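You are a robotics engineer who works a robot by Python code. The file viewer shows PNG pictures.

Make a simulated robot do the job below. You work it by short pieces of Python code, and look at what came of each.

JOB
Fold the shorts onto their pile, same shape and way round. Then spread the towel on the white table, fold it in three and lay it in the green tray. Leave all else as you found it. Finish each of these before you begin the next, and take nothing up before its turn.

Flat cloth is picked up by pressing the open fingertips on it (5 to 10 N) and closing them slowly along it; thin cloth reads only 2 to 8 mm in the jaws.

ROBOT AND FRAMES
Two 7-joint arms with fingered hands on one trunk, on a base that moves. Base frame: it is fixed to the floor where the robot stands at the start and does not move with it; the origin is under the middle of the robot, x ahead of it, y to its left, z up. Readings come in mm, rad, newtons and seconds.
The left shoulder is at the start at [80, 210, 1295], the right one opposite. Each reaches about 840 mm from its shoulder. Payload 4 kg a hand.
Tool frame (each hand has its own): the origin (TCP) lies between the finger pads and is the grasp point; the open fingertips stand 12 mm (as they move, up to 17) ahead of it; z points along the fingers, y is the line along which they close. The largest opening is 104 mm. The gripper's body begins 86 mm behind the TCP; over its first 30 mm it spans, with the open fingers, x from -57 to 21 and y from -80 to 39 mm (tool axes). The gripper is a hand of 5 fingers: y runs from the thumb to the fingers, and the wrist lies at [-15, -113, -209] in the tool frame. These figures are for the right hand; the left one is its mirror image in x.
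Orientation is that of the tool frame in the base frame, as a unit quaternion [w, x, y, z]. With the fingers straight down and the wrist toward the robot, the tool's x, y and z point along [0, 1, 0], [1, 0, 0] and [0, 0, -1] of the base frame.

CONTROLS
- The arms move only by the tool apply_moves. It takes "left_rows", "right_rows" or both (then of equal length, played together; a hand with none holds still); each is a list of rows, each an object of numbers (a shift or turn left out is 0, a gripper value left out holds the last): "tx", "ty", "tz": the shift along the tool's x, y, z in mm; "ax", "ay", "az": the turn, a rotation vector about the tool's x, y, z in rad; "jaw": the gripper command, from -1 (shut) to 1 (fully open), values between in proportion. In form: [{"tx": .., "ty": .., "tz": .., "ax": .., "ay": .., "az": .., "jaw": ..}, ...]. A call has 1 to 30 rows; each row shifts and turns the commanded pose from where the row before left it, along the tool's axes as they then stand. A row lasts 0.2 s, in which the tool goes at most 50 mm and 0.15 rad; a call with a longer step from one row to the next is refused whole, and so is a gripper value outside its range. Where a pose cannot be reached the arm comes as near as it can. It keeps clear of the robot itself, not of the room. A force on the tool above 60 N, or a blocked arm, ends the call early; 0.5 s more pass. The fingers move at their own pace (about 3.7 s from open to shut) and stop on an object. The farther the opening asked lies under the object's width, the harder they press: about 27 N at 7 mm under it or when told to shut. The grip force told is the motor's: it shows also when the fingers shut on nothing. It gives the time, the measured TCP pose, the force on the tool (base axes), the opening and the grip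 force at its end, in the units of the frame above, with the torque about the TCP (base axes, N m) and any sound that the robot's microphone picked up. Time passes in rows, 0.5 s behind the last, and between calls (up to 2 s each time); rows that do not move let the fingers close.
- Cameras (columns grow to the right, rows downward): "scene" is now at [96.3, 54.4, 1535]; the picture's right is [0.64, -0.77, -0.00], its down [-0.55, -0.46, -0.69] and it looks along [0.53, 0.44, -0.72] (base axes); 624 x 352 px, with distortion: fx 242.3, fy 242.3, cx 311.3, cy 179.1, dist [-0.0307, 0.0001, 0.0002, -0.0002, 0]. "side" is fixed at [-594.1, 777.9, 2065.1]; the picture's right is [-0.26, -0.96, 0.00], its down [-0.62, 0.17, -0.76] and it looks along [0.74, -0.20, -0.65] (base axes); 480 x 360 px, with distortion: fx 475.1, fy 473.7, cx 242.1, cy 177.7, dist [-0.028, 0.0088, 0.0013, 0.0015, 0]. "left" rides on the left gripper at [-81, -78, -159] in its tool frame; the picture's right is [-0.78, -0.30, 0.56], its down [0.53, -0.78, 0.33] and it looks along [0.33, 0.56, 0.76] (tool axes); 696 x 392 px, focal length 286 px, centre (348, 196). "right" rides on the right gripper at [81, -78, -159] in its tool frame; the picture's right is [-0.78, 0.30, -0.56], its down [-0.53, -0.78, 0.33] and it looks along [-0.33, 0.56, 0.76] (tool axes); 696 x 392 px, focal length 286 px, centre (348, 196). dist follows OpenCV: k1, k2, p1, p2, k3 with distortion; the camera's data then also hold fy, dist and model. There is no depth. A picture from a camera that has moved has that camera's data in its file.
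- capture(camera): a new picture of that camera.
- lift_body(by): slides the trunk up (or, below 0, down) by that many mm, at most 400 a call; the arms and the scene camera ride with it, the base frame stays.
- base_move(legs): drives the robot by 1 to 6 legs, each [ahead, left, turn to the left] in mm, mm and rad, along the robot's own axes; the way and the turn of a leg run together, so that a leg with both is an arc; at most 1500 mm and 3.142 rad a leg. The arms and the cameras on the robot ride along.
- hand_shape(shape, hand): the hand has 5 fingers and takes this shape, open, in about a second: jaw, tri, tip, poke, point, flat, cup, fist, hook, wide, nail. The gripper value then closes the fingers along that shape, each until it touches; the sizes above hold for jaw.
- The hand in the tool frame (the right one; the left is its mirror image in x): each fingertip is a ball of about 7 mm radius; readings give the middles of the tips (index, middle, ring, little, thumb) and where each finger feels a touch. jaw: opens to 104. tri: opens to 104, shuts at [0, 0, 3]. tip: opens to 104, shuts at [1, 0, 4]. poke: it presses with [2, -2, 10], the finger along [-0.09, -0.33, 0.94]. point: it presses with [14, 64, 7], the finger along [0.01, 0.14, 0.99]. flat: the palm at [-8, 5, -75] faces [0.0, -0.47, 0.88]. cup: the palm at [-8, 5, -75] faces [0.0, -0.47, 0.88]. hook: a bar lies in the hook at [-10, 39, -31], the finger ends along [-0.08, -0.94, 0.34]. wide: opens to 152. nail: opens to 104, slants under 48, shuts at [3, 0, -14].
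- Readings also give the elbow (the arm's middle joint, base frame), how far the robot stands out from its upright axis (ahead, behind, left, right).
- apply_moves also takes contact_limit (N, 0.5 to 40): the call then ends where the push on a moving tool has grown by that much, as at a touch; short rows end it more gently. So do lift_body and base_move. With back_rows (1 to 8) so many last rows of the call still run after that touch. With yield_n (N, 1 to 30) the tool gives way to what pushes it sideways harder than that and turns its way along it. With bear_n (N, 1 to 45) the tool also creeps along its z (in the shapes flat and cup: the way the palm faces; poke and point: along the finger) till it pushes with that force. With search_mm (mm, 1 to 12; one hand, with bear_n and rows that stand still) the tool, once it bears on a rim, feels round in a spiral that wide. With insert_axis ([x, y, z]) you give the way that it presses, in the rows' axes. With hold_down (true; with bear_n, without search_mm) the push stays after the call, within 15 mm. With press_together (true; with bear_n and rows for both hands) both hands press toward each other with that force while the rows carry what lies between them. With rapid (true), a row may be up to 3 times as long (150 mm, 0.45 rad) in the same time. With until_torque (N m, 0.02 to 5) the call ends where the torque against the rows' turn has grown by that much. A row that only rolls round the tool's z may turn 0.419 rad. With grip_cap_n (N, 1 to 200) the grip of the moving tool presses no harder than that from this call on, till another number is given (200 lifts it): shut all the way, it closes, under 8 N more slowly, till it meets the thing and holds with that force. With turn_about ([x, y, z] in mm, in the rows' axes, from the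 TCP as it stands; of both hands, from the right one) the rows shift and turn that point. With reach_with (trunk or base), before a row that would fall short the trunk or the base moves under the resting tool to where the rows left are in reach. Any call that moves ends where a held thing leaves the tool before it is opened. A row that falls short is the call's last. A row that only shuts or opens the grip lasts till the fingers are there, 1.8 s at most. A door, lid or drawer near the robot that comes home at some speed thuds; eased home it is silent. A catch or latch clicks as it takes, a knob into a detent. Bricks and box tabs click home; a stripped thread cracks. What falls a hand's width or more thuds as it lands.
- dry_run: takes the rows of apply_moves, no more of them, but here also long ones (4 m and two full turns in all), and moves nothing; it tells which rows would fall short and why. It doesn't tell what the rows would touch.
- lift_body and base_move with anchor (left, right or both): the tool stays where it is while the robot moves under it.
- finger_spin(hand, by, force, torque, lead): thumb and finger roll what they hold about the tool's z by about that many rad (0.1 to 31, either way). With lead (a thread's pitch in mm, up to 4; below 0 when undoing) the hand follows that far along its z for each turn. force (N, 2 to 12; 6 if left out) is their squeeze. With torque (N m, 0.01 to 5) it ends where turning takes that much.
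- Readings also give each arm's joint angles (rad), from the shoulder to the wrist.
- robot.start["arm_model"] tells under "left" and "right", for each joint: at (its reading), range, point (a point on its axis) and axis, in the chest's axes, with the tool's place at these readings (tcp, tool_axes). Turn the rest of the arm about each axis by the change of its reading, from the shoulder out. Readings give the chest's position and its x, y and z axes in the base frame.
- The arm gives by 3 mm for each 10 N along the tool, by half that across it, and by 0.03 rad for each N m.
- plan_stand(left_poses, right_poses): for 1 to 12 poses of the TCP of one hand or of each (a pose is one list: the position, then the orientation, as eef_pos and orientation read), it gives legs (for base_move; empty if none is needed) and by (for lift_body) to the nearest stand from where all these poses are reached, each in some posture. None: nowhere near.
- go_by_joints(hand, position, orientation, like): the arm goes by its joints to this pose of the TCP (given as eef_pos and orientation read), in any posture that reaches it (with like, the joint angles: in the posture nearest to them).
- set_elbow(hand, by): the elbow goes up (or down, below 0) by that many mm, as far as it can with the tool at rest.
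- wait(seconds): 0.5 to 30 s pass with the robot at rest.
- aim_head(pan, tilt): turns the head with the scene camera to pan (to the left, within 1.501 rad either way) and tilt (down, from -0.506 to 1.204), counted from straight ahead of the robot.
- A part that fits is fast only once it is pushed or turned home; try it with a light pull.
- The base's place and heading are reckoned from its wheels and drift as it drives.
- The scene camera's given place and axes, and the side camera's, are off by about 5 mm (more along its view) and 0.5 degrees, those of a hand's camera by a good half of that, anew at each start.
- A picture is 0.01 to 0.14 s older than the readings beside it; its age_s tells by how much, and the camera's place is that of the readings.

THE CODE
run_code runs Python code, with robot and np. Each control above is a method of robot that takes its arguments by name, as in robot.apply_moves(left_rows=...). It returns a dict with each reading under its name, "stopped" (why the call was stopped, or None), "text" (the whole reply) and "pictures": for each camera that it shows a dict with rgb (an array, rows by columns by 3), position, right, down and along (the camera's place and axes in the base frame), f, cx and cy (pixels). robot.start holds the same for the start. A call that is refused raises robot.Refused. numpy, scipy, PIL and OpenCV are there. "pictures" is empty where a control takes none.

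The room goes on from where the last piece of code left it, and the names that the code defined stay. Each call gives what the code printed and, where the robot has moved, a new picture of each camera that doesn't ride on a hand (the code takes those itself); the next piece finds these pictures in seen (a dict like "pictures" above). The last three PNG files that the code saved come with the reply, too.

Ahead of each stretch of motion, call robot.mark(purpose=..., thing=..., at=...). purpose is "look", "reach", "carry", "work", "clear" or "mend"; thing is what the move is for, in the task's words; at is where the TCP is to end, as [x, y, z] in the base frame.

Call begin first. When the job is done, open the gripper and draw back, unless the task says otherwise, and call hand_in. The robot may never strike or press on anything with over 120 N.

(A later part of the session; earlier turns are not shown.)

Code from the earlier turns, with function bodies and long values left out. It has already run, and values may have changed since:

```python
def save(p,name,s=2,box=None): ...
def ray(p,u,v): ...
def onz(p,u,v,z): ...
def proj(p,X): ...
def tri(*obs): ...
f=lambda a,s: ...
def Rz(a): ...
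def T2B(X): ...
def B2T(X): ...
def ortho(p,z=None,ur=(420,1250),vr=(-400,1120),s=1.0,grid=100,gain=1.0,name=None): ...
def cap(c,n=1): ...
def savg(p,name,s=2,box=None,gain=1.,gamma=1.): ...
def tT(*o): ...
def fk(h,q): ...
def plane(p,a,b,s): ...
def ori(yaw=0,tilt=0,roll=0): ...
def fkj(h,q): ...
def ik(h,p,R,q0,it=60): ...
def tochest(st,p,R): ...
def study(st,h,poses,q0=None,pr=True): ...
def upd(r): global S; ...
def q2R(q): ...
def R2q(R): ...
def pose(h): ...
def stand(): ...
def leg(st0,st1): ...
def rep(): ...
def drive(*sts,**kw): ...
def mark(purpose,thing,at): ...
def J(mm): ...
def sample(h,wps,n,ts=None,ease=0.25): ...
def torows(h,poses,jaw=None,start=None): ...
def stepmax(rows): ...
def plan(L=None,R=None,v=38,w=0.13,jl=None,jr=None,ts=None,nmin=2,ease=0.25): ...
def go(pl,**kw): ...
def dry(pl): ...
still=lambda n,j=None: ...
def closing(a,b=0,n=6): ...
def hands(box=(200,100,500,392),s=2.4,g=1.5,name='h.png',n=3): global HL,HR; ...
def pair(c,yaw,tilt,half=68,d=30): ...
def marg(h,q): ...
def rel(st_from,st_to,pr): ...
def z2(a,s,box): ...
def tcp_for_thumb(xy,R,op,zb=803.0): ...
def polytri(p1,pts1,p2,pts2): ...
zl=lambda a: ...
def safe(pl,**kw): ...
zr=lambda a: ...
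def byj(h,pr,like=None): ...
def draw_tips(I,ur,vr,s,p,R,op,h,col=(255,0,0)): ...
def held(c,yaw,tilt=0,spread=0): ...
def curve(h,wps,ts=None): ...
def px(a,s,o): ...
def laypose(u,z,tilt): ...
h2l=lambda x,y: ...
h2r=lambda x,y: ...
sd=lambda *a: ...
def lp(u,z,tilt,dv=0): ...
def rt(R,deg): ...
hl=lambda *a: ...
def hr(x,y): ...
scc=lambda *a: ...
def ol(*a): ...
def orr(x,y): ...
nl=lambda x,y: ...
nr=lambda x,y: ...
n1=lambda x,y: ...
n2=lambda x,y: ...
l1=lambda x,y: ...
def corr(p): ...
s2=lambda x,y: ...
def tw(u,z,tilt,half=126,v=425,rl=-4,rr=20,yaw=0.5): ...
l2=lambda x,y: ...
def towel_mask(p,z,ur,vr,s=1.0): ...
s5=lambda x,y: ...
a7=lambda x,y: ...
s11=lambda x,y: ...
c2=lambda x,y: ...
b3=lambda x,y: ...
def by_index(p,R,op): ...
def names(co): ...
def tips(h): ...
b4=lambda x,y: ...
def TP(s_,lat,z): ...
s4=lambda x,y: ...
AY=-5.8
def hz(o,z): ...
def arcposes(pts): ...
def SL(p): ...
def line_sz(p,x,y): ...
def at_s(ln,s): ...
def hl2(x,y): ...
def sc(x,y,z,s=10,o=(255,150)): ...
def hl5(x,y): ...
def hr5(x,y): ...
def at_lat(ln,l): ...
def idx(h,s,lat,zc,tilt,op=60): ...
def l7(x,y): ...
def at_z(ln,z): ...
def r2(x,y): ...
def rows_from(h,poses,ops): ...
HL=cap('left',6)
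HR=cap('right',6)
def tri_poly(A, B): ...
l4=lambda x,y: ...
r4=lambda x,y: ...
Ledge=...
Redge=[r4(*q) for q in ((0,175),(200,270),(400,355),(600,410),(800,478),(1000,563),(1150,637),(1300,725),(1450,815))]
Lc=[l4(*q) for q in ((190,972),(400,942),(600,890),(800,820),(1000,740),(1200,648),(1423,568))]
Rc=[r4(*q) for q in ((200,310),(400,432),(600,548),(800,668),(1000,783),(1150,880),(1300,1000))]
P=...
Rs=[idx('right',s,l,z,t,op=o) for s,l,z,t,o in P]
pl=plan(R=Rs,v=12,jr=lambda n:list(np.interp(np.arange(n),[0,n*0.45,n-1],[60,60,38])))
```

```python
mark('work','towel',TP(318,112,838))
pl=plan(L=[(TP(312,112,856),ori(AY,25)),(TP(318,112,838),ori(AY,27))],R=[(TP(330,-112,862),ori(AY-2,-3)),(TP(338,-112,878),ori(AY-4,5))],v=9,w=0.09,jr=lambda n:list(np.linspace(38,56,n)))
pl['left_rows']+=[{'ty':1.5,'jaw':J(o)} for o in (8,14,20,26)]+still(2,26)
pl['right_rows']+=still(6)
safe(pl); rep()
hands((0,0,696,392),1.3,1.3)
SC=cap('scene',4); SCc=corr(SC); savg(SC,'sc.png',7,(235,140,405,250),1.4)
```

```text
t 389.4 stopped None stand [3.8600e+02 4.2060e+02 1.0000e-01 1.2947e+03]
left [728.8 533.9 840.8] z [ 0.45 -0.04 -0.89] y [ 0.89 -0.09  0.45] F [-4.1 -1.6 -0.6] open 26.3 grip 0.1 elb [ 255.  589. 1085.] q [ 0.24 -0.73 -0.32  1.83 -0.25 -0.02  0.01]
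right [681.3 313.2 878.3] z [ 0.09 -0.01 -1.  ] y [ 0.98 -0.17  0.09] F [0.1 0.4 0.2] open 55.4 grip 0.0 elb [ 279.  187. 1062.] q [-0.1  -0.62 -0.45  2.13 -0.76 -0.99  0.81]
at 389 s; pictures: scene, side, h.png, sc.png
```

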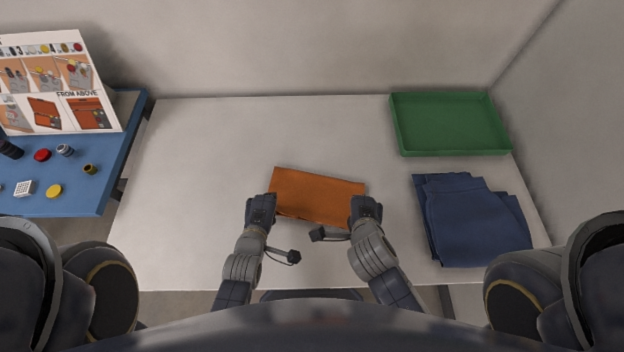

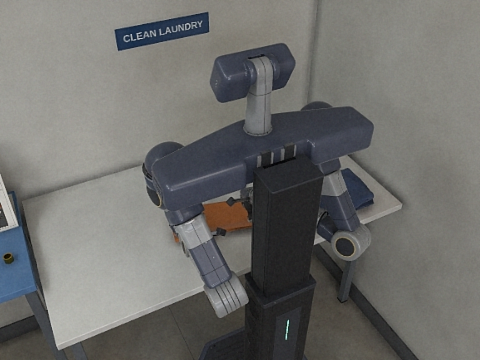

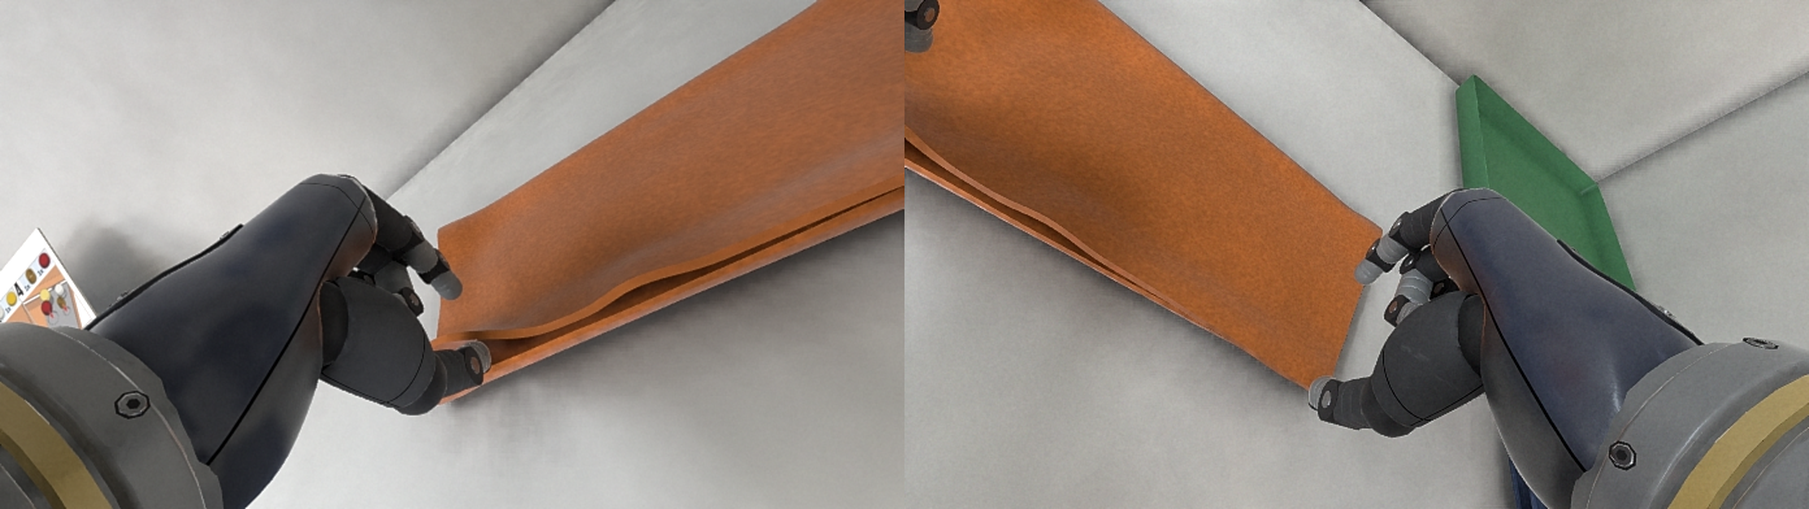

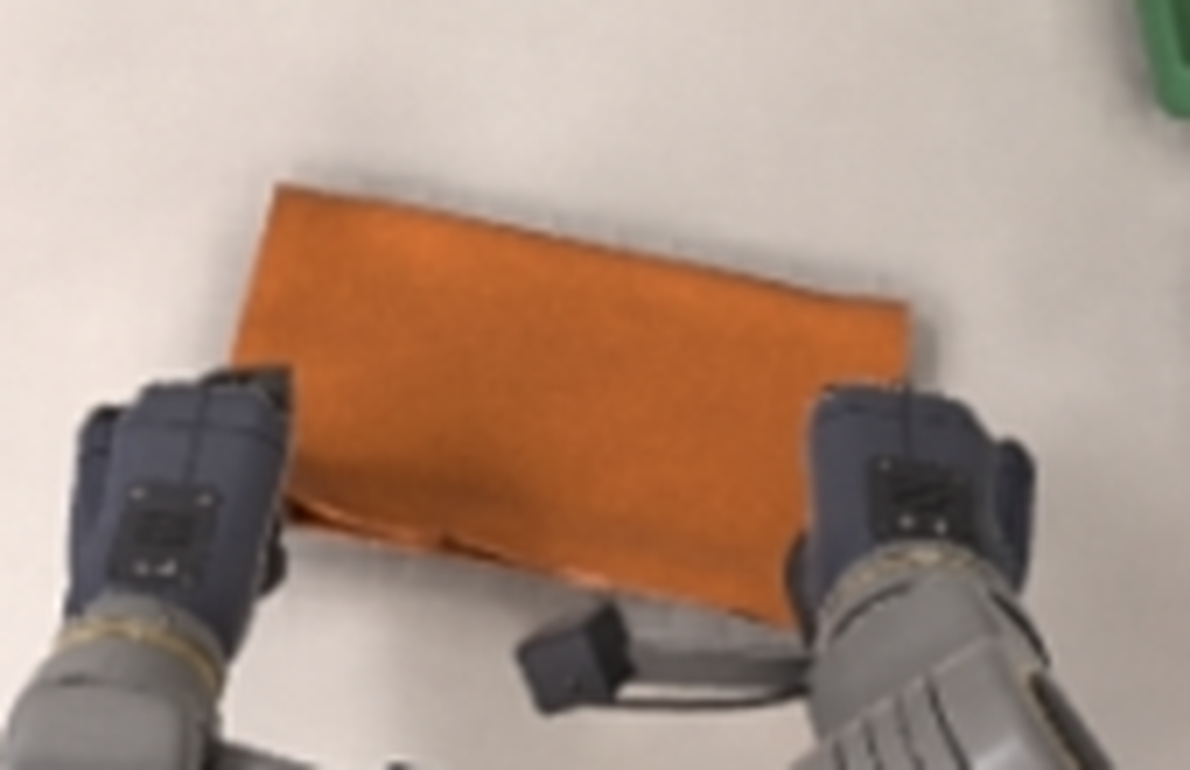

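```python
mark('clear','towel',TP(325,105,878))
pl=plan(L=[(TP(328,112,844),ori(AY,24)),(TP(328,110,862),ori(AY-2,15)),(TP(322,106,880),ori(AY-5,7))],v=9,w=0.08,jl=lambda n:list(np.minimum(56,26+5.5*np.arange(1,n+1))))
safe(pl); rep()
hands((0,0,696,392),1.3,1.3,n=5)
SC=cap('scene',5); SCc=corr(SC); savg(SC,'sc.png',7,(235,140,405,250),1.4)
```

```text
t 391.3 stopped None stand [3.8600e+02 4.2060e+02 1.0000e-01 1.2947e+03]
left [719.4 529.  880. ] z [ 0.12 -0.02 -0.99] y [ 0.97 -0.19  0.12] F [-1.7 -1.8 -0.6] open 54.2 grip 0.0 elb [ 290.  618. 1051.] q [ 0.13 -0.56 -0.36  2.12 -0.17 -0.82 -0.02]
right [681.3 313.3 878.2] z [ 0.09 -0.01 -1.  ] y [ 0.98 -0.17  0.09] F [0.1 0.4 0.2] open 55.4 grip 0.0 elb [ 279.  186. 1062.] q [-0.1  -0.62 -0.45  2.13 -0.76 -0.99  0.81]
at 391 s; pictures: scene, side, h.png, sc.png
```

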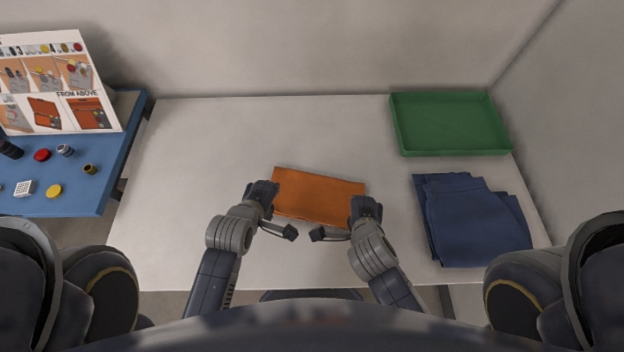

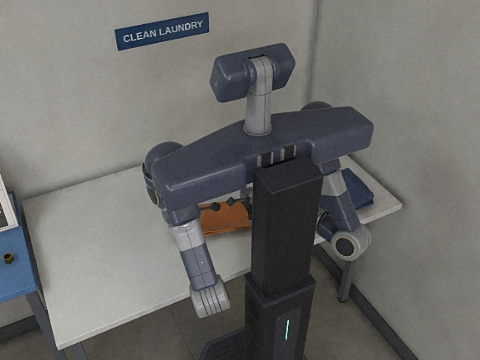

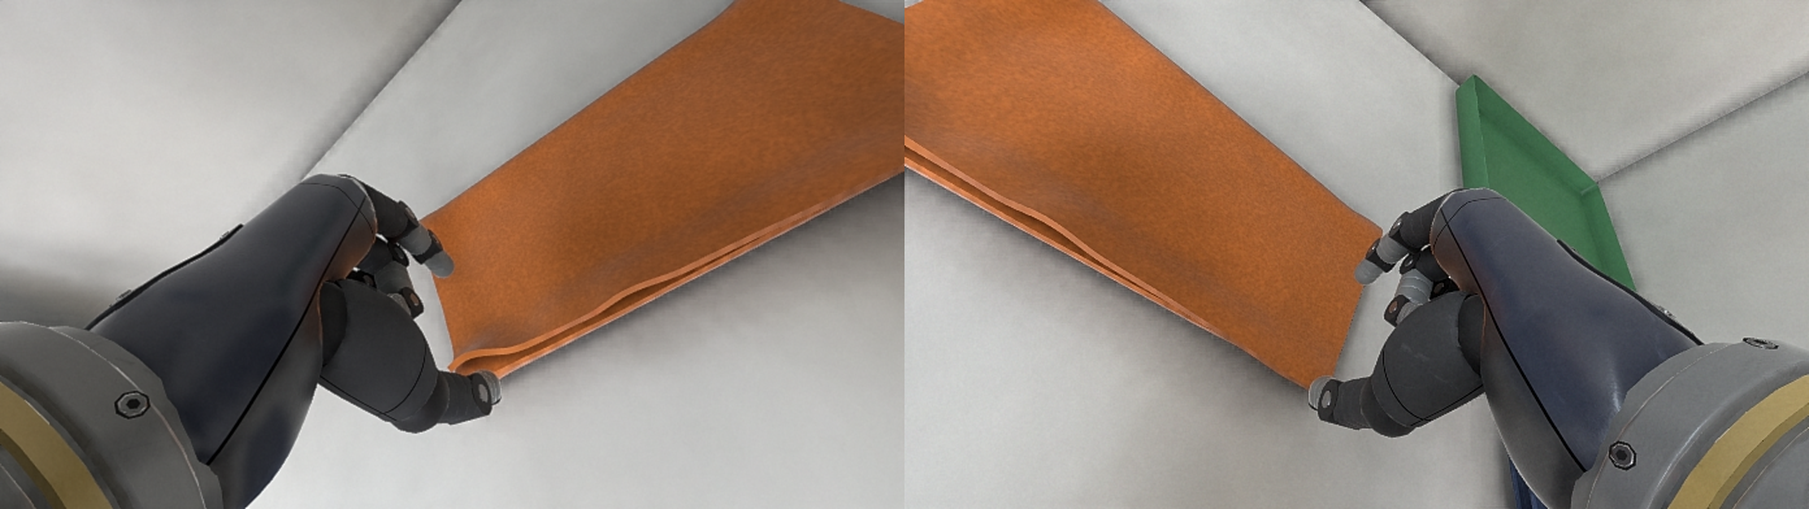

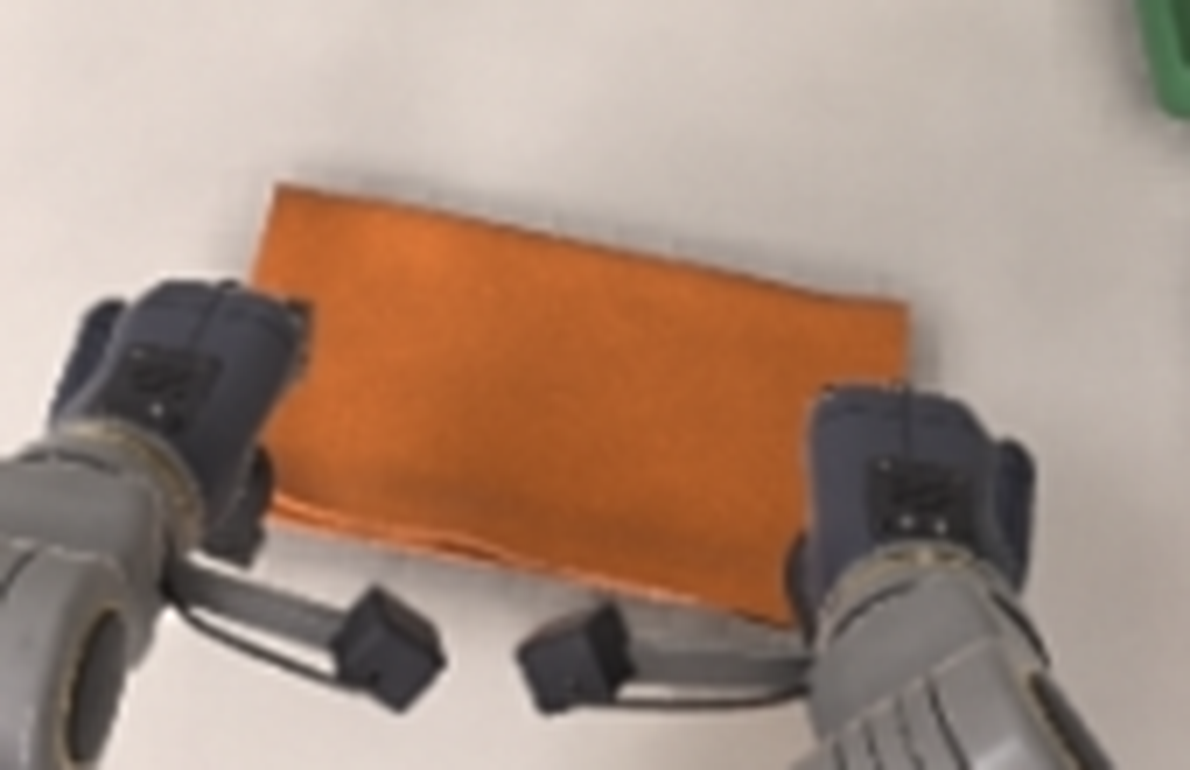

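```python
print('f1 low L',[hz(h2l(*q),808) for q in ((505,378),(600,325),(750,249),(900,175))])
print('f1 low R',[hz(h2r(*q),808) for q in ((910,168),(1050,245),(1150,298),(1250,353))])
print('edge L',[hz(h2l(*q),828) for q in ((452,366),(540,338),(640,290),(750,237),(850,193))])
print('edge R',[hz(h2r(*q),824) for q in ((1050,220),(1150,291),(1250,352),(1305,389))])
print('f2',[hz(h2l(*q),815) for q in ((420,220),(600,103),(720,15))],[hz(h2r(*q),815) for q in ((1100,2),(1250,125),(1382,232))])
print('sides',hz(h2l(437,275),815),hz(h2l(450,350),818),hz(h2r(1361,290),815),hz(h2r(1338,370),818))
savg(SC,'sc.png',7,(375,75,535,175),1.4)
savg(HR,'r.png',5,(400,30,600,250),1.4)
```

```text
f1 low L [array([714.9, 545.3, 808. ]), array([703.9, 477.2, 808. ]), array([687.1, 394.6, 808. ]), array([673.5, 332. , 808. ])]
f1 low R [array([708.6, 515.7, 808. ]), array([696.2, 454.9, 808. ]), array([686.5, 402.5, 808. ]), array([673.8, 339.3, 808. ])]
edge L [array([734.6, 566.6, 828. ]), array([711. , 507.3, 828. ]), array([696.9, 448.8, 828. ]), array([684.3, 396.7, 828. ]), array([673.5, 359.2, 828. ])]
edge R [array([701.5, 457.4, 824. ]), array([684.1, 404.4, 824. ]), array([669.2, 344.5, 824. ]), array([658. , 306.2, 824. ])]
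f2 [array([889.3, 540.8, 815. ]), array([836.9, 367.3, 815. ]), array([819.3, 278.9, 815. ])] [array([872.5, 511.6, 815. ]), array([842.3, 391.2, 815. ]), array([809.4, 254.5, 815. ])]
sides [819.1 551.4 815. ] [752.  567.9 818. ] [743.7 269.4 815. ] [676.9 281.9 818. ]
at 391 s; pictures: sc.png, r.png
```

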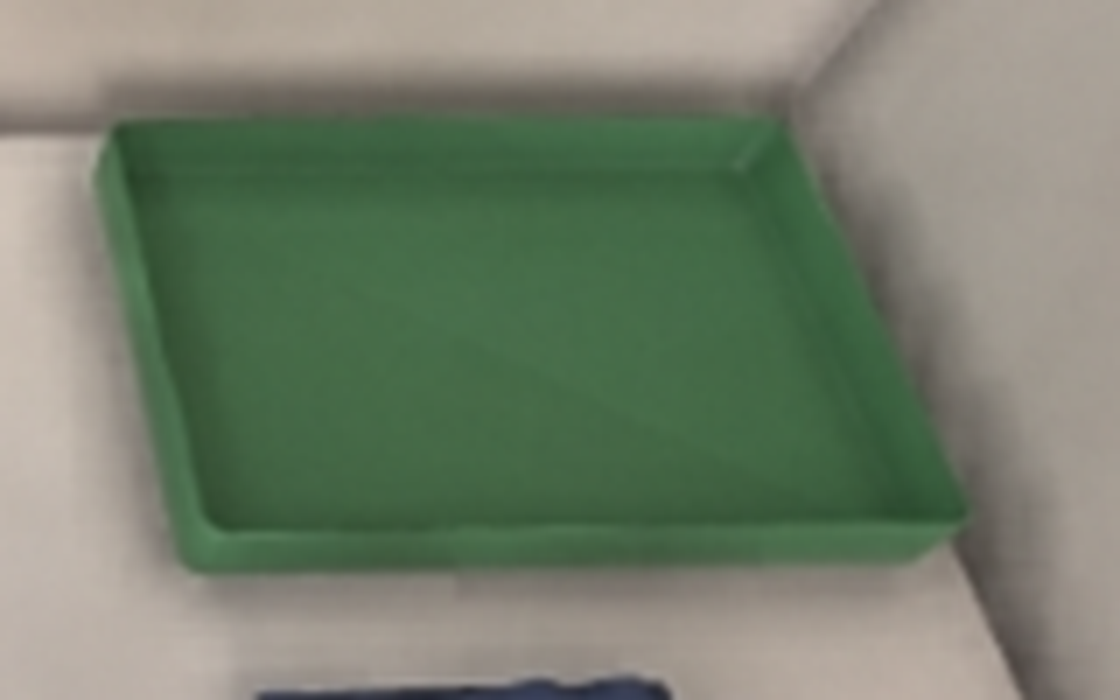

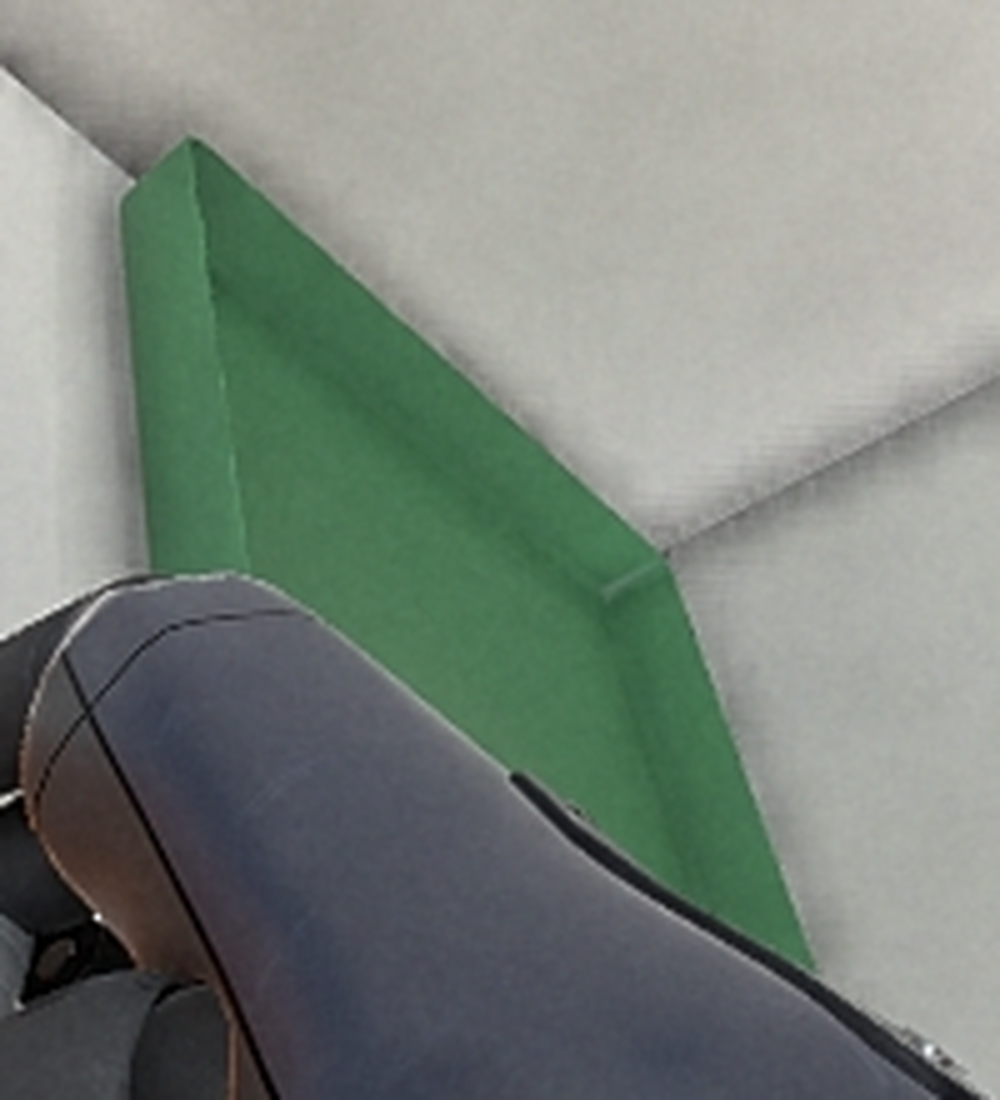

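```python
def lineT(p,x,y):
    o=B2T(np.array(p['position'])); d=ray(p,x,y); d=d[1] if isinstance(d,tuple) else d
    e=B2T(np.array(p['position'])+np.array(d)/np.linalg.norm(d)*1000); return np.array(o),(np.array(e)-np.array(o))/1000
def tri2(a,b):
    (o,d),(o2,d2)=a,b; t=np.linalg.lstsq(np.array([d,-d2]).T,o2-o,rcond=None)[0]; A=o+t[0]*d;B=o2+t[1]*d2
    return np.round((A+B)/2,1),round(np.linalg.norm(A-B),1)
s7=lambda x,y: lineT(SCc,375+(x+.5)/7-.5,75+(y+.5)/7-.5)
r5=lambda x,y: lineT(HR,400+(x+.5)/5-.5,30+(y+.5)/5-.5)
print('far-left rim',tri2(s7(117,122),r5(192,138)))
print('far-right rim',tri2(s7(783,119),r5(667,555)))
print('far-right floor',tri2(s7(735,170),r5(605,600)))
print('far-left bottom',tri2(s7(94,175),r5(122,205)))
for z in (835,845): print(z,[at_z(s7(*q),z) for q in ((117,122),(783,119),(966,520),(212,534))])
print('bottom',[at_z(s7(*q),801) for q in ((94,175),(190,574),(912,564))])
```

```text
far-left rim (array([1201.6,  112.4,  831.9]), np.float64(0.8))
far-right rim (array([1210.6, -267.5,  834.1]), np.float64(0.9))
far-right floor (array([1199.6, -258.6,  802.1]), np.float64(7.0))
far-left bottom (array([1198.7,  114.3,  794.3]), np.float64(2.8))
835 [array([1198.5,  114.1,  835. ]), array([1209.2, -266.8,  835. ]), array([ 938.5, -268.4,  835. ]), array([926.3, 109. , 835. ])]
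845 [array([1187.8,  118.6,  845. ]), array([1198.4, -256.7,  845. ]), array([ 931.7, -258.2,  845. ]), array([919.7, 113.6, 845. ])]
bottom [array([1192.8,  118.3,  801. ]), array([925.2, 108.5, 801. ]), array([ 934.6, -263.9,  801. ])]
at 391 s; pictures: none, as the robot has not moved
```

```python
N0=np.array([690,430.5]); PY=-11.3
def PP(w,lat,z):
    a=np.radians(PY); return np.array([*(N0+w*np.array([np.cos(a),np.sin(a)])+lat*np.array([-np.sin(a),np.cos(a)])),z])
mark('reach','towel',PP(12,0,816))
pl=plan(L=[(PP(10,108,850),ori(PY,10)),(PP(12,108,824),ori(PY,12))],R=[(PP(10,-108,850),ori(PY,9)),(PP(12,-108,824),ori(PY,12))],v=10,jl=lambda n:[42]*n,jr=lambda n:[42]*n)
safe(pl); rep(); tips('left'); tips('right')
hands((270,170,500,392),3.8,1.5)
```

```text
t 393.1 stopped None stand [3.8600e+02 4.2060e+02 1.0000e-01 1.2947e+03]
left [722.6 533.4 824.2] z [ 0.21 -0.04 -0.98] y [ 0.96 -0.19  0.21] F [-2.6 -1.1  1.1] open 41.0 grip 0.1 elb [ 281.  624. 1058.] q [ 0.08 -0.6  -0.26  1.91 -0.1  -0.47 -0.07]
right [680.4 322.5 824.3] z [ 0.21 -0.04 -0.98] y [ 0.96 -0.2   0.21] F [-0.6  0.1  0.6] open 40.2 grip 0.0 elb [ 272.  190. 1068.] q [-0.07 -0.66 -0.48  1.88 -1.12 -0.78  1.21]
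[array([750., 528., 826.]), array([712., 544., 869.]), array([709., 561., 877.]), array([709., 574., 884.]), array([696., 538., 815.])]
[array([708., 317., 826.]), array([665., 317., 871.]), array([657., 302., 877.]), array([651., 292., 883.]), array([653., 328., 815.])]
at 393 s; pictures: scene, side, h.png
```

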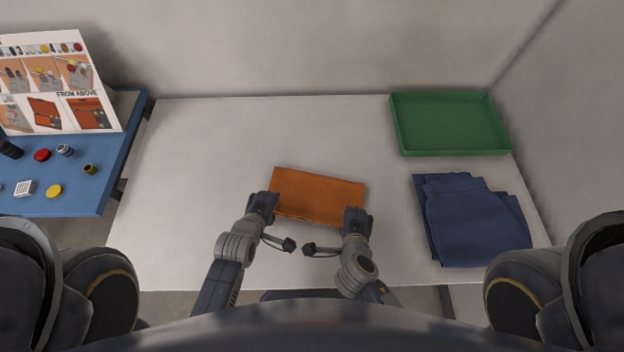

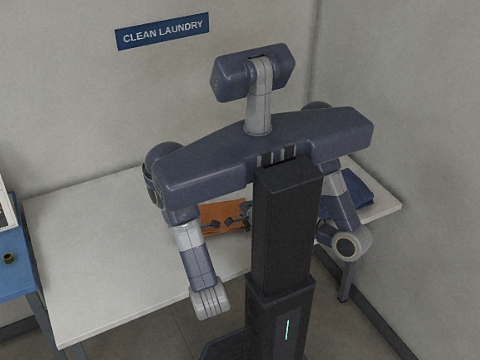

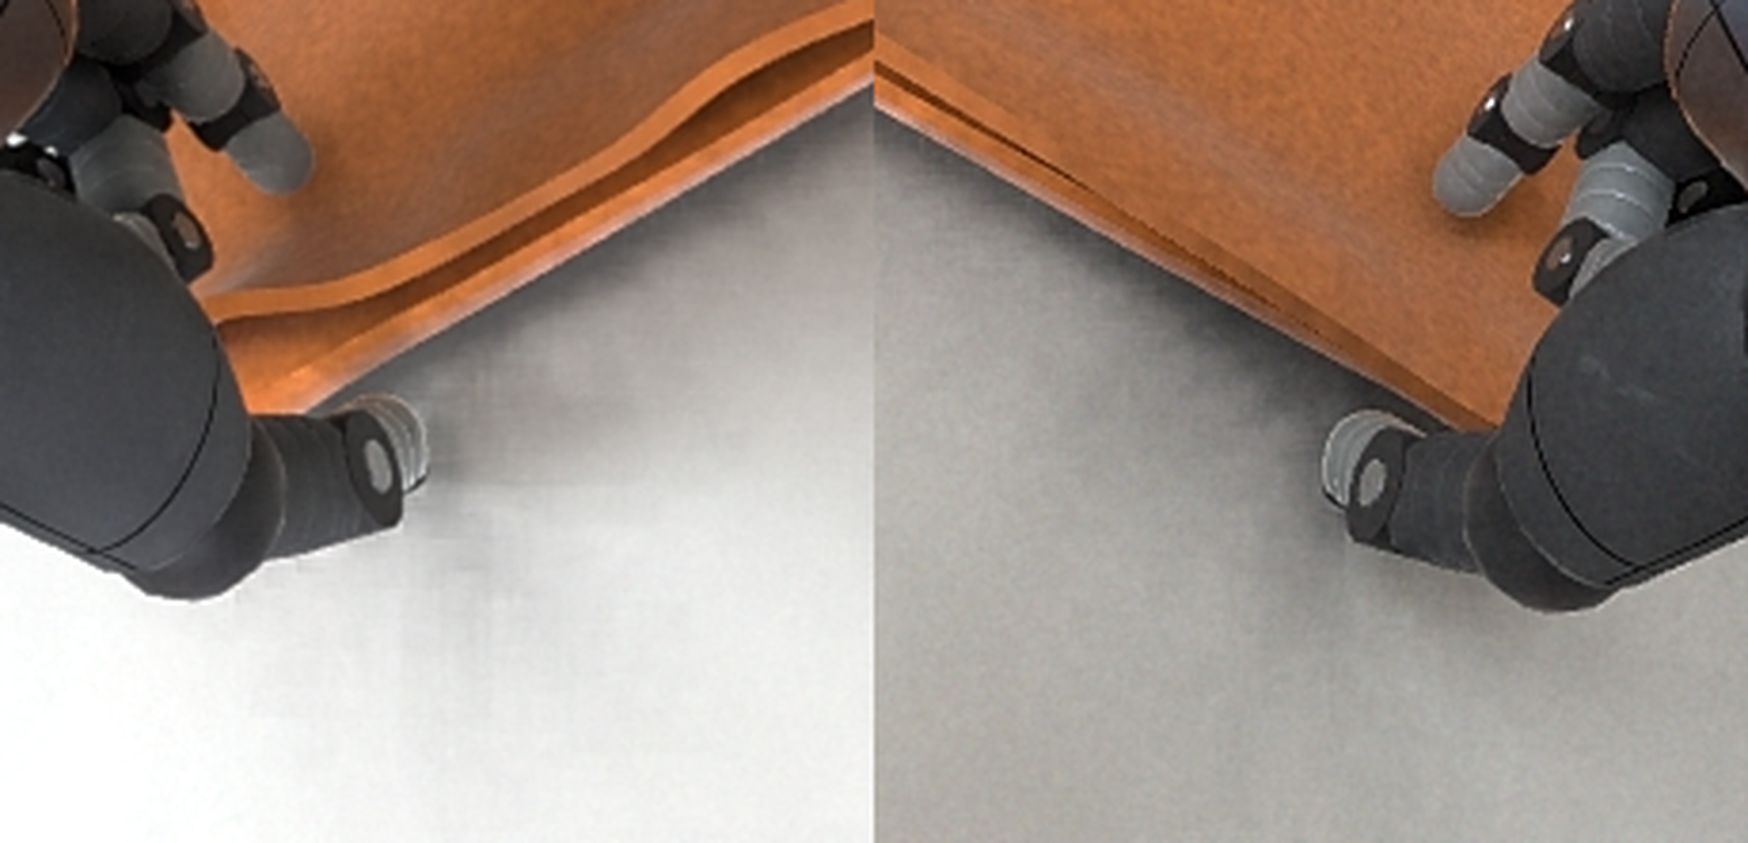

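```python
def pinch_rows(h):
    p,R=pose(h); ip=p+R@np.array([0,41/2+7.5,4.0])
    ops=[36,30.5,25,19.5,14,8]; ts=np.linspace(13,18,6); poses=[]
    for o,t in zip(ops,ts):
        Q=ori(PY,t); poses.append((ip-Q@np.array([0,o/2+7.5,4.0]),Q))
    return still(5)+rows_from(h,poses,ops)+still(4,0)
r=robot.apply_moves(left_rows=pinch_rows('left'),right_rows=pinch_rows('right'),bear_n=6); upd(r); rep(); tips('left'); tips('right')
hands((270,140,560,392),3,1.5)
```

```text
t 397.2 stopped None stand [3.8600e+02 4.2060e+02 1.0000e-01 1.2947e+03]
left [740.6 529.5 818.8] z [ 0.31 -0.06 -0.95] y [ 0.93 -0.19  0.31] F [-2.4 -0.4  6. ] open 9.8 grip 27.6 elb [ 286.  627. 1053.] q [ 0.06 -0.57 -0.24  1.82 -0.08 -0.3  -0.07]
right [699.1 318.3 814.8] z [ 0.3  -0.06 -0.95] y [ 0.93 -0.18  0.31] F [-2.3  1.7  5.3] open 7.5 grip 26.7 elb [ 279.  190. 1062.] q [-0.08 -0.62 -0.45  1.79 -1.3  -0.71  1.39]
[array([752., 527., 820.]), array([722., 543., 875.]), array([722., 559., 881.]), array([722., 571., 884.]), array([736., 529., 816.])]
[array([708., 319., 815.]), array([677., 315., 869.]), array([671., 299., 876.]), array([665., 287., 880.]), array([692., 321., 810.])]
at 397 s; pictures: scene, side, h.png
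```

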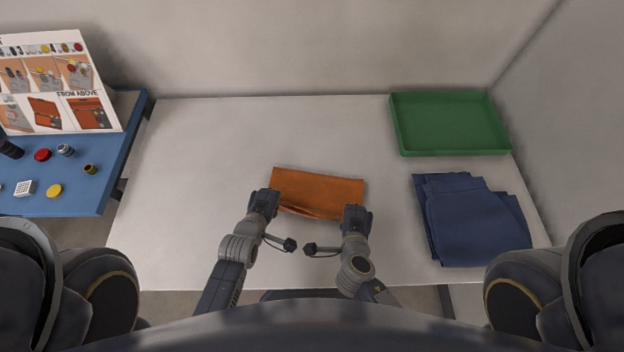

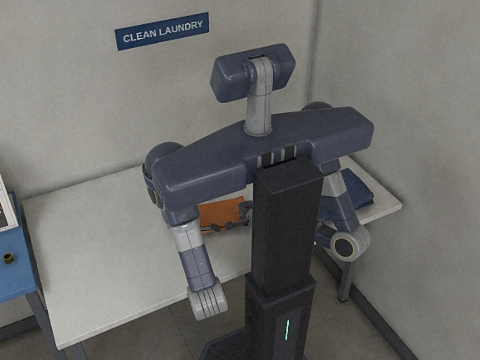

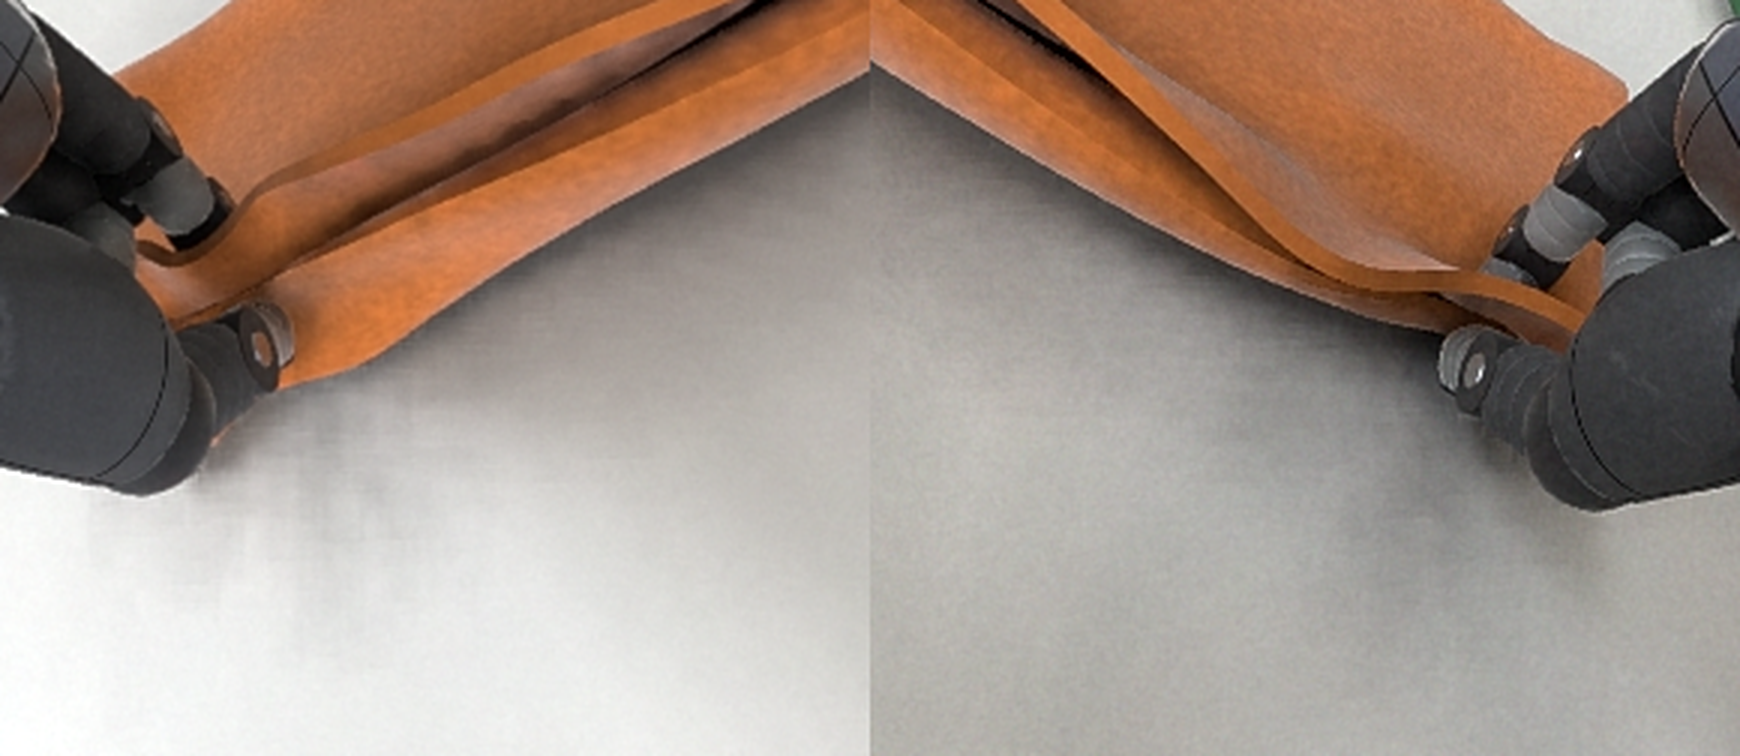

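```python
HL=cap('left',6); HR=cap('right',6)
savg(HL,'l.png',8,(300,180,450,310),1.7)
SC=cap('scene',5); SCc=corr(SC); savg(SC,'sc.png',8,(240,150,390,250),1.4)
```

```text
at 397 s; pictures: l.png, sc.png
```

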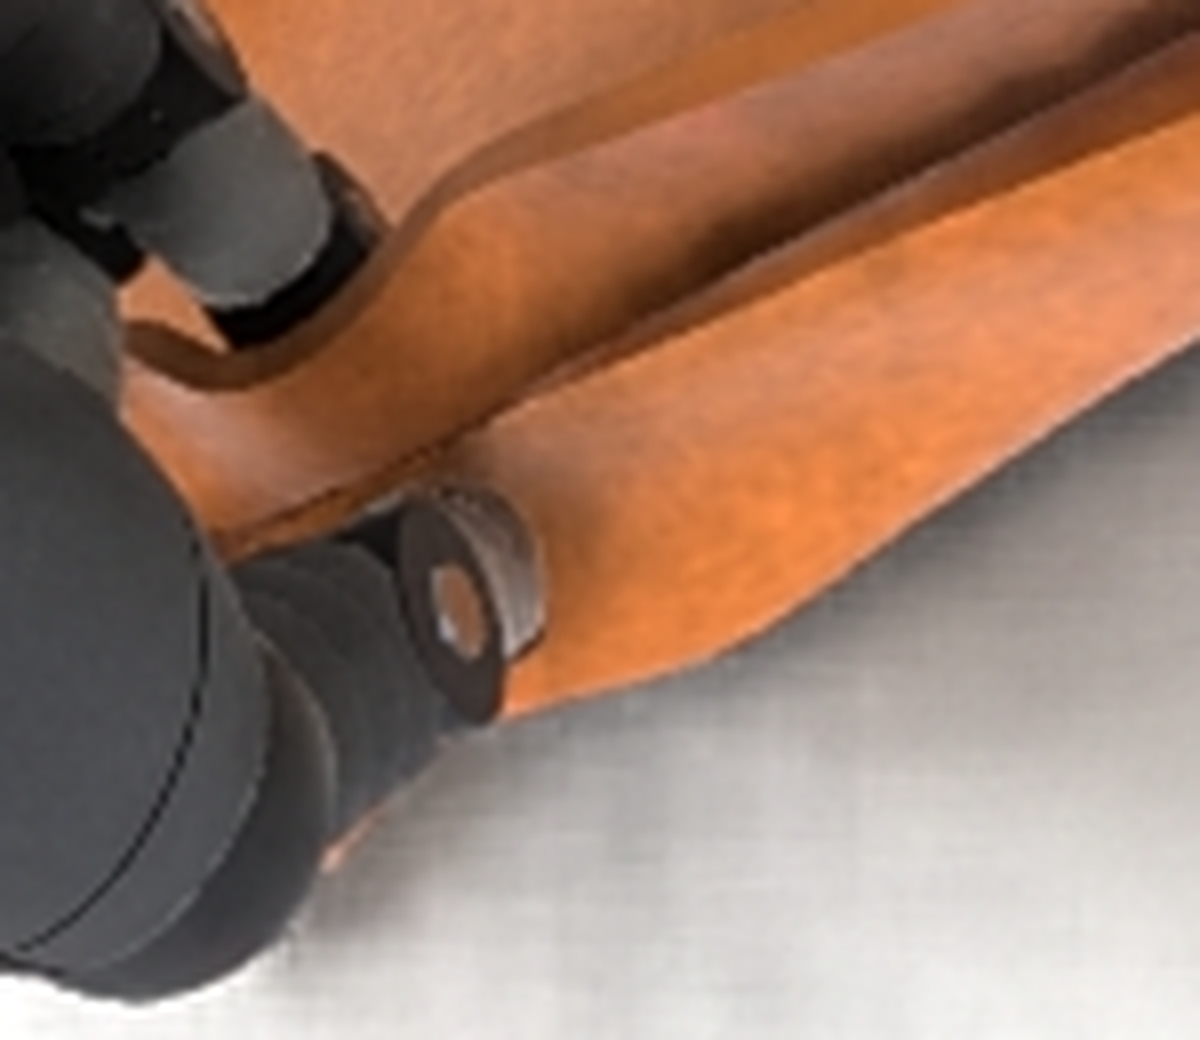

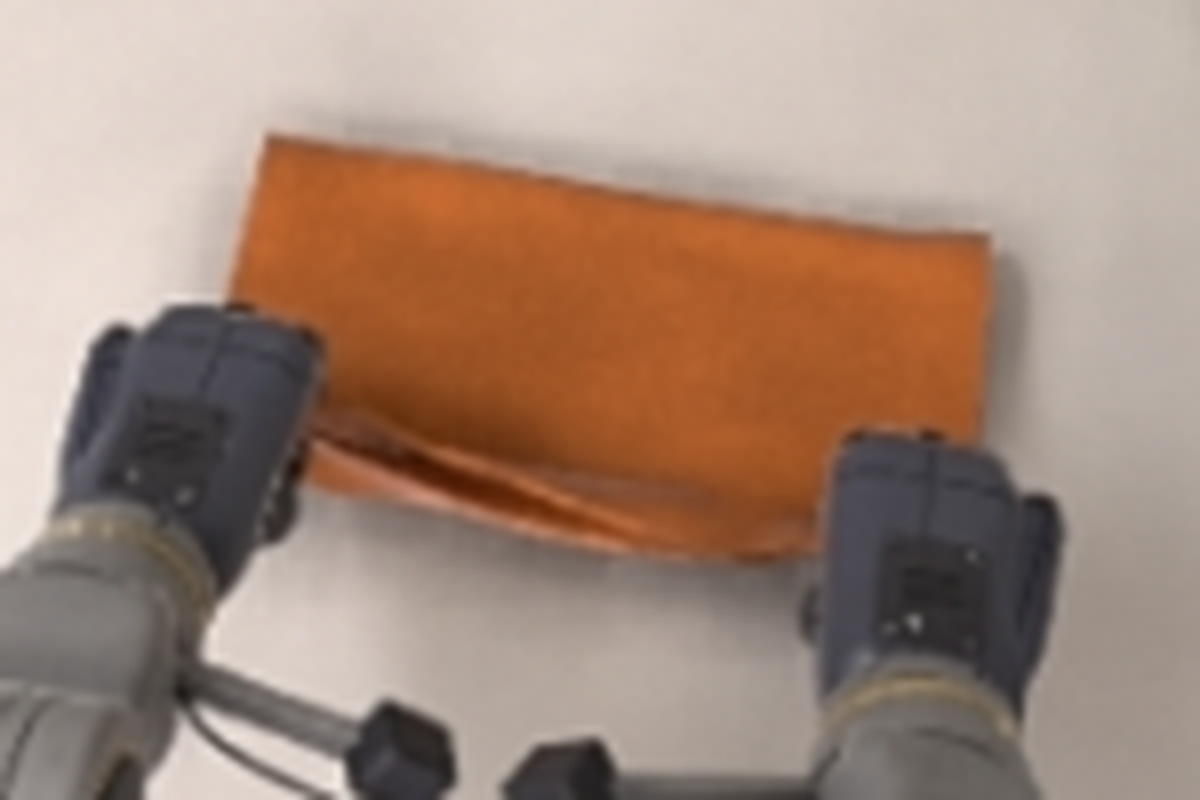

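```python
mark('mend','towel',PP(12,108,830))
def PPinv(p):
    a=np.radians(PY); d=np.array(p[:2])-N0
    return np.round([d@[np.cos(a),np.sin(a)],d@[-np.sin(a),np.cos(a)],p[2]],1)
print(PPinv(pose('left')[0]),PPinv(pose('right')[0]))
ops=[15,21,27,33,39,45,47]
poses=[(PP(w,107,z),ori(PY,t)) for w,z,t in zip(np.linspace(28,11,7),[822,825,828,830,832,833,833],np.linspace(17.5,16,7))]
r=robot.apply_moves(left_rows=rows_from('left',poses,ops)+still(2,47)); upd(r); rep(); tips('left')
hands((270,140,560,392),3,1.5)
```

```text
[ 30.2 107.  818.8] [  31.  -108.3  814.8]
t 399.1 stopped None stand [3.8600e+02 4.2060e+02 1.0000e-01 1.2947e+03]
left [722.4 534.1 830.4] z [ 0.26 -0.06 -0.96] y [ 0.94 -0.19  0.27] F [0.7 1.  0.5] open 43.9 grip 0.0 elb [ 273.  628. 1064.] q [ 0.05 -0.63 -0.23  1.91 -0.08 -0.38 -0.07]
right [699.5 318.2 814.8] z [ 0.3  -0.06 -0.95] y [ 0.93 -0.18  0.31] F [-2.3  1.5  5.4] open 7.5 grip 26.7 elb [ 279.  190. 1062.] q [-0.08 -0.62 -0.45  1.79 -1.3  -0.71  1.39]
[array([751., 528., 835.]), array([708., 545., 875.]), array([705., 563., 881.]), array([705., 575., 888.]), array([694., 540., 819.])]
at 399 s; pictures: scene, side, h.png
```

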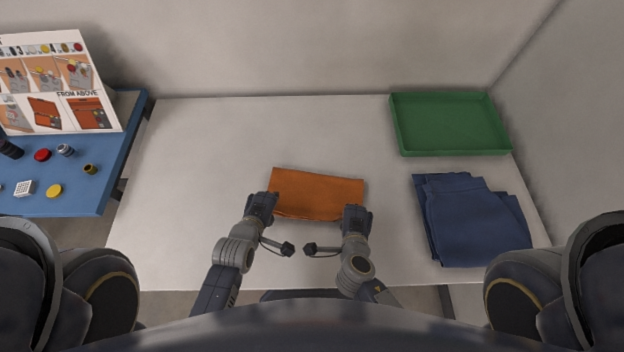

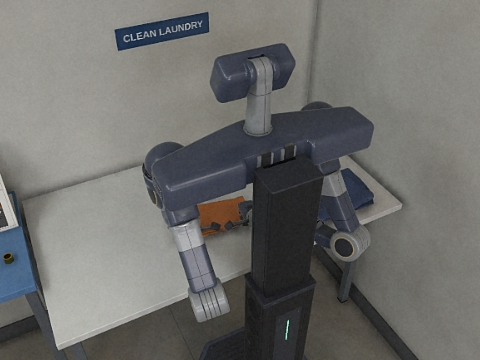

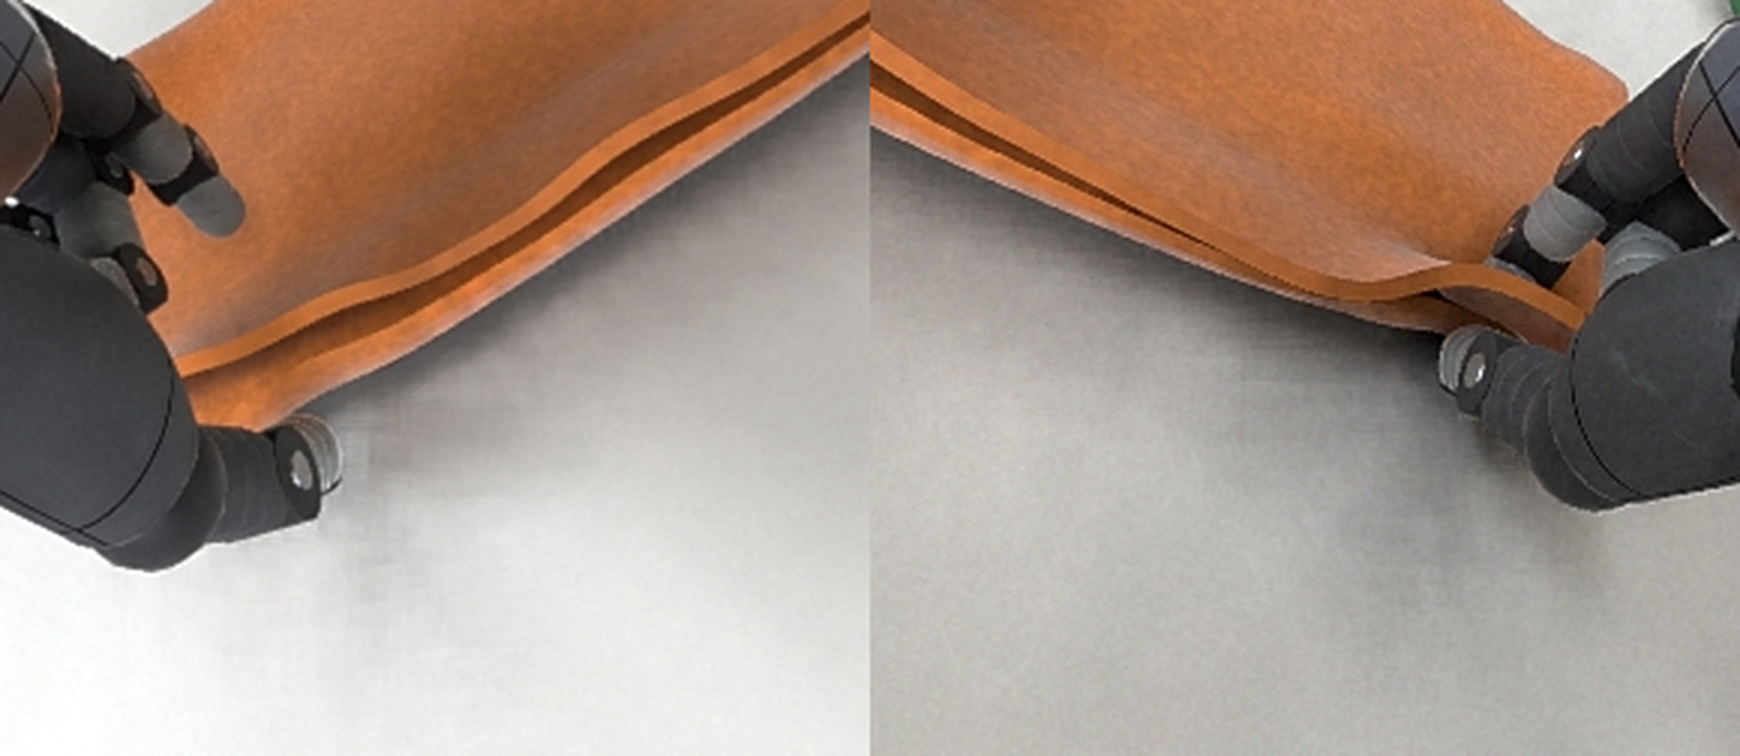

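```python
print([PPinv(B2T(onz(HL,270+(x+.5)/3-.5,140+(y+.5)/3-.5,808))) for x,y in ((290,412),(400,358),(520,288))])
def thumb_pose(w,lat,zc,t,o):
    Q=ori(PY,t); return (PP(w,lat,zc)-Q@np.array([0,-(o/2+7.5),3.0]),Q)
pl=plan(L=[thumb_pose(-19,104,811,26,44)],v=5,w=0.05,nmin=4)
safe(pl); rep(); tips('left')
```

```text
[array([  2. , 113.1, 808. ]), array([6.00e-01, 8.32e+01, 8.08e+02]), array([  1.6,  53.2, 808. ])]
t 400.6 stopped None stand [3.8600e+02 4.2060e+02 1.0000e-01 1.2947e+03]
left [716.  531.2 827.2] z [ 0.43 -0.08 -0.9 ] y [ 0.88 -0.18  0.44] F [-1.8  1.6 -1.7] open 44.1 grip 0.1 elb [ 256.  634. 1080.] q [ 0.02 -0.71 -0.2   1.81 -0.07 -0.02 -0.08]
right [699.5 318.2 814.8] z [ 0.3  -0.06 -0.95] y [ 0.93 -0.18  0.31] F [-2.2  1.6  5.4] open 7.4 grip 26.7 elb [ 279.  190. 1062.] q [-0.08 -0.62 -0.45  1.79 -1.3  -0.71  1.39]
[array([744., 526., 837.]), array([694., 544., 869.]), array([690., 562., 873.]), array([689., 573., 879.]), array([690., 537., 811.])]
at 401 s; pictures: scene, side
```

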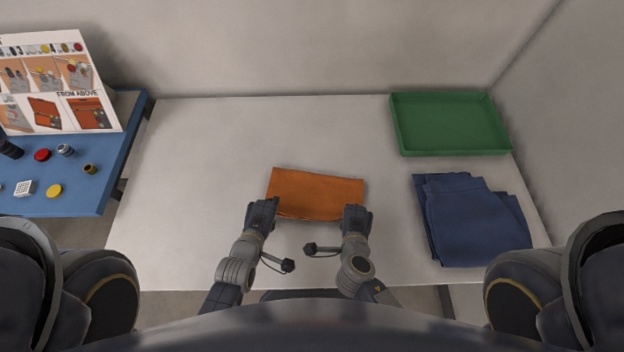

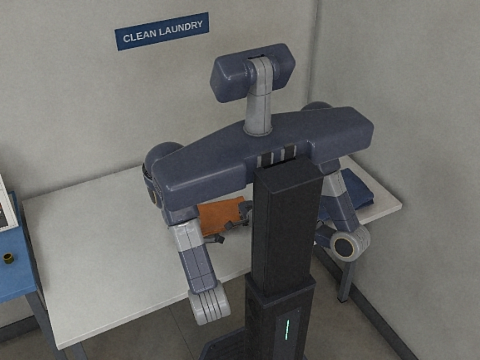

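```python
p,Rm=pose('left'); th=PPinv(p+Rm@np.array([0,-(44/2+7.5),3.0])); print(th)
ops=[38.5,33,27.5,22,16.5,11,6]
ws=np.linspace(th[0],16,8)[1:]
poses=[thumb_pose(w,104,th[2],26,max(o,9)) for w,o in zip(ws,ops)]
rows=still(4)+rows_from('left',poses,ops)+still(3,0)
r=robot.apply_moves(left_rows=rows,bear_n=5); upd(r); rep(); tips('left')
hands((270,140,560,392),3,1.5)
```

```text
[-19.4 103.9 811.5]
t 404.5 stopped None stand [3.8600e+02 4.2060e+02 1.0000e-01 1.2947e+03]
left [738.2 526.5 814.5] z [ 0.43 -0.08 -0.9 ] y [ 0.88 -0.18  0.44] F [-4.2 -0.   3.4] open 10.0 grip 27.6 elb [ 275.  630. 1062.] q [ 0.04 -0.62 -0.22  1.74 -0.07 -0.03 -0.08]
right [699.6 318.3 814.9] z [ 0.31 -0.06 -0.95] y [ 0.93 -0.18  0.31] F [-1.3  1.9  5.1] open 7.4 grip 27.5 elb [ 279.  190. 1062.] q [-0.08 -0.62 -0.45  1.79 -1.3  -0.71  1.39]
[array([747., 523., 816.]), array([713., 540., 866.]), array([712., 556., 872.]), array([711., 570., 876.]), array([731., 527., 810.])]
at 405 s; pictures: scene, side, h.png
```

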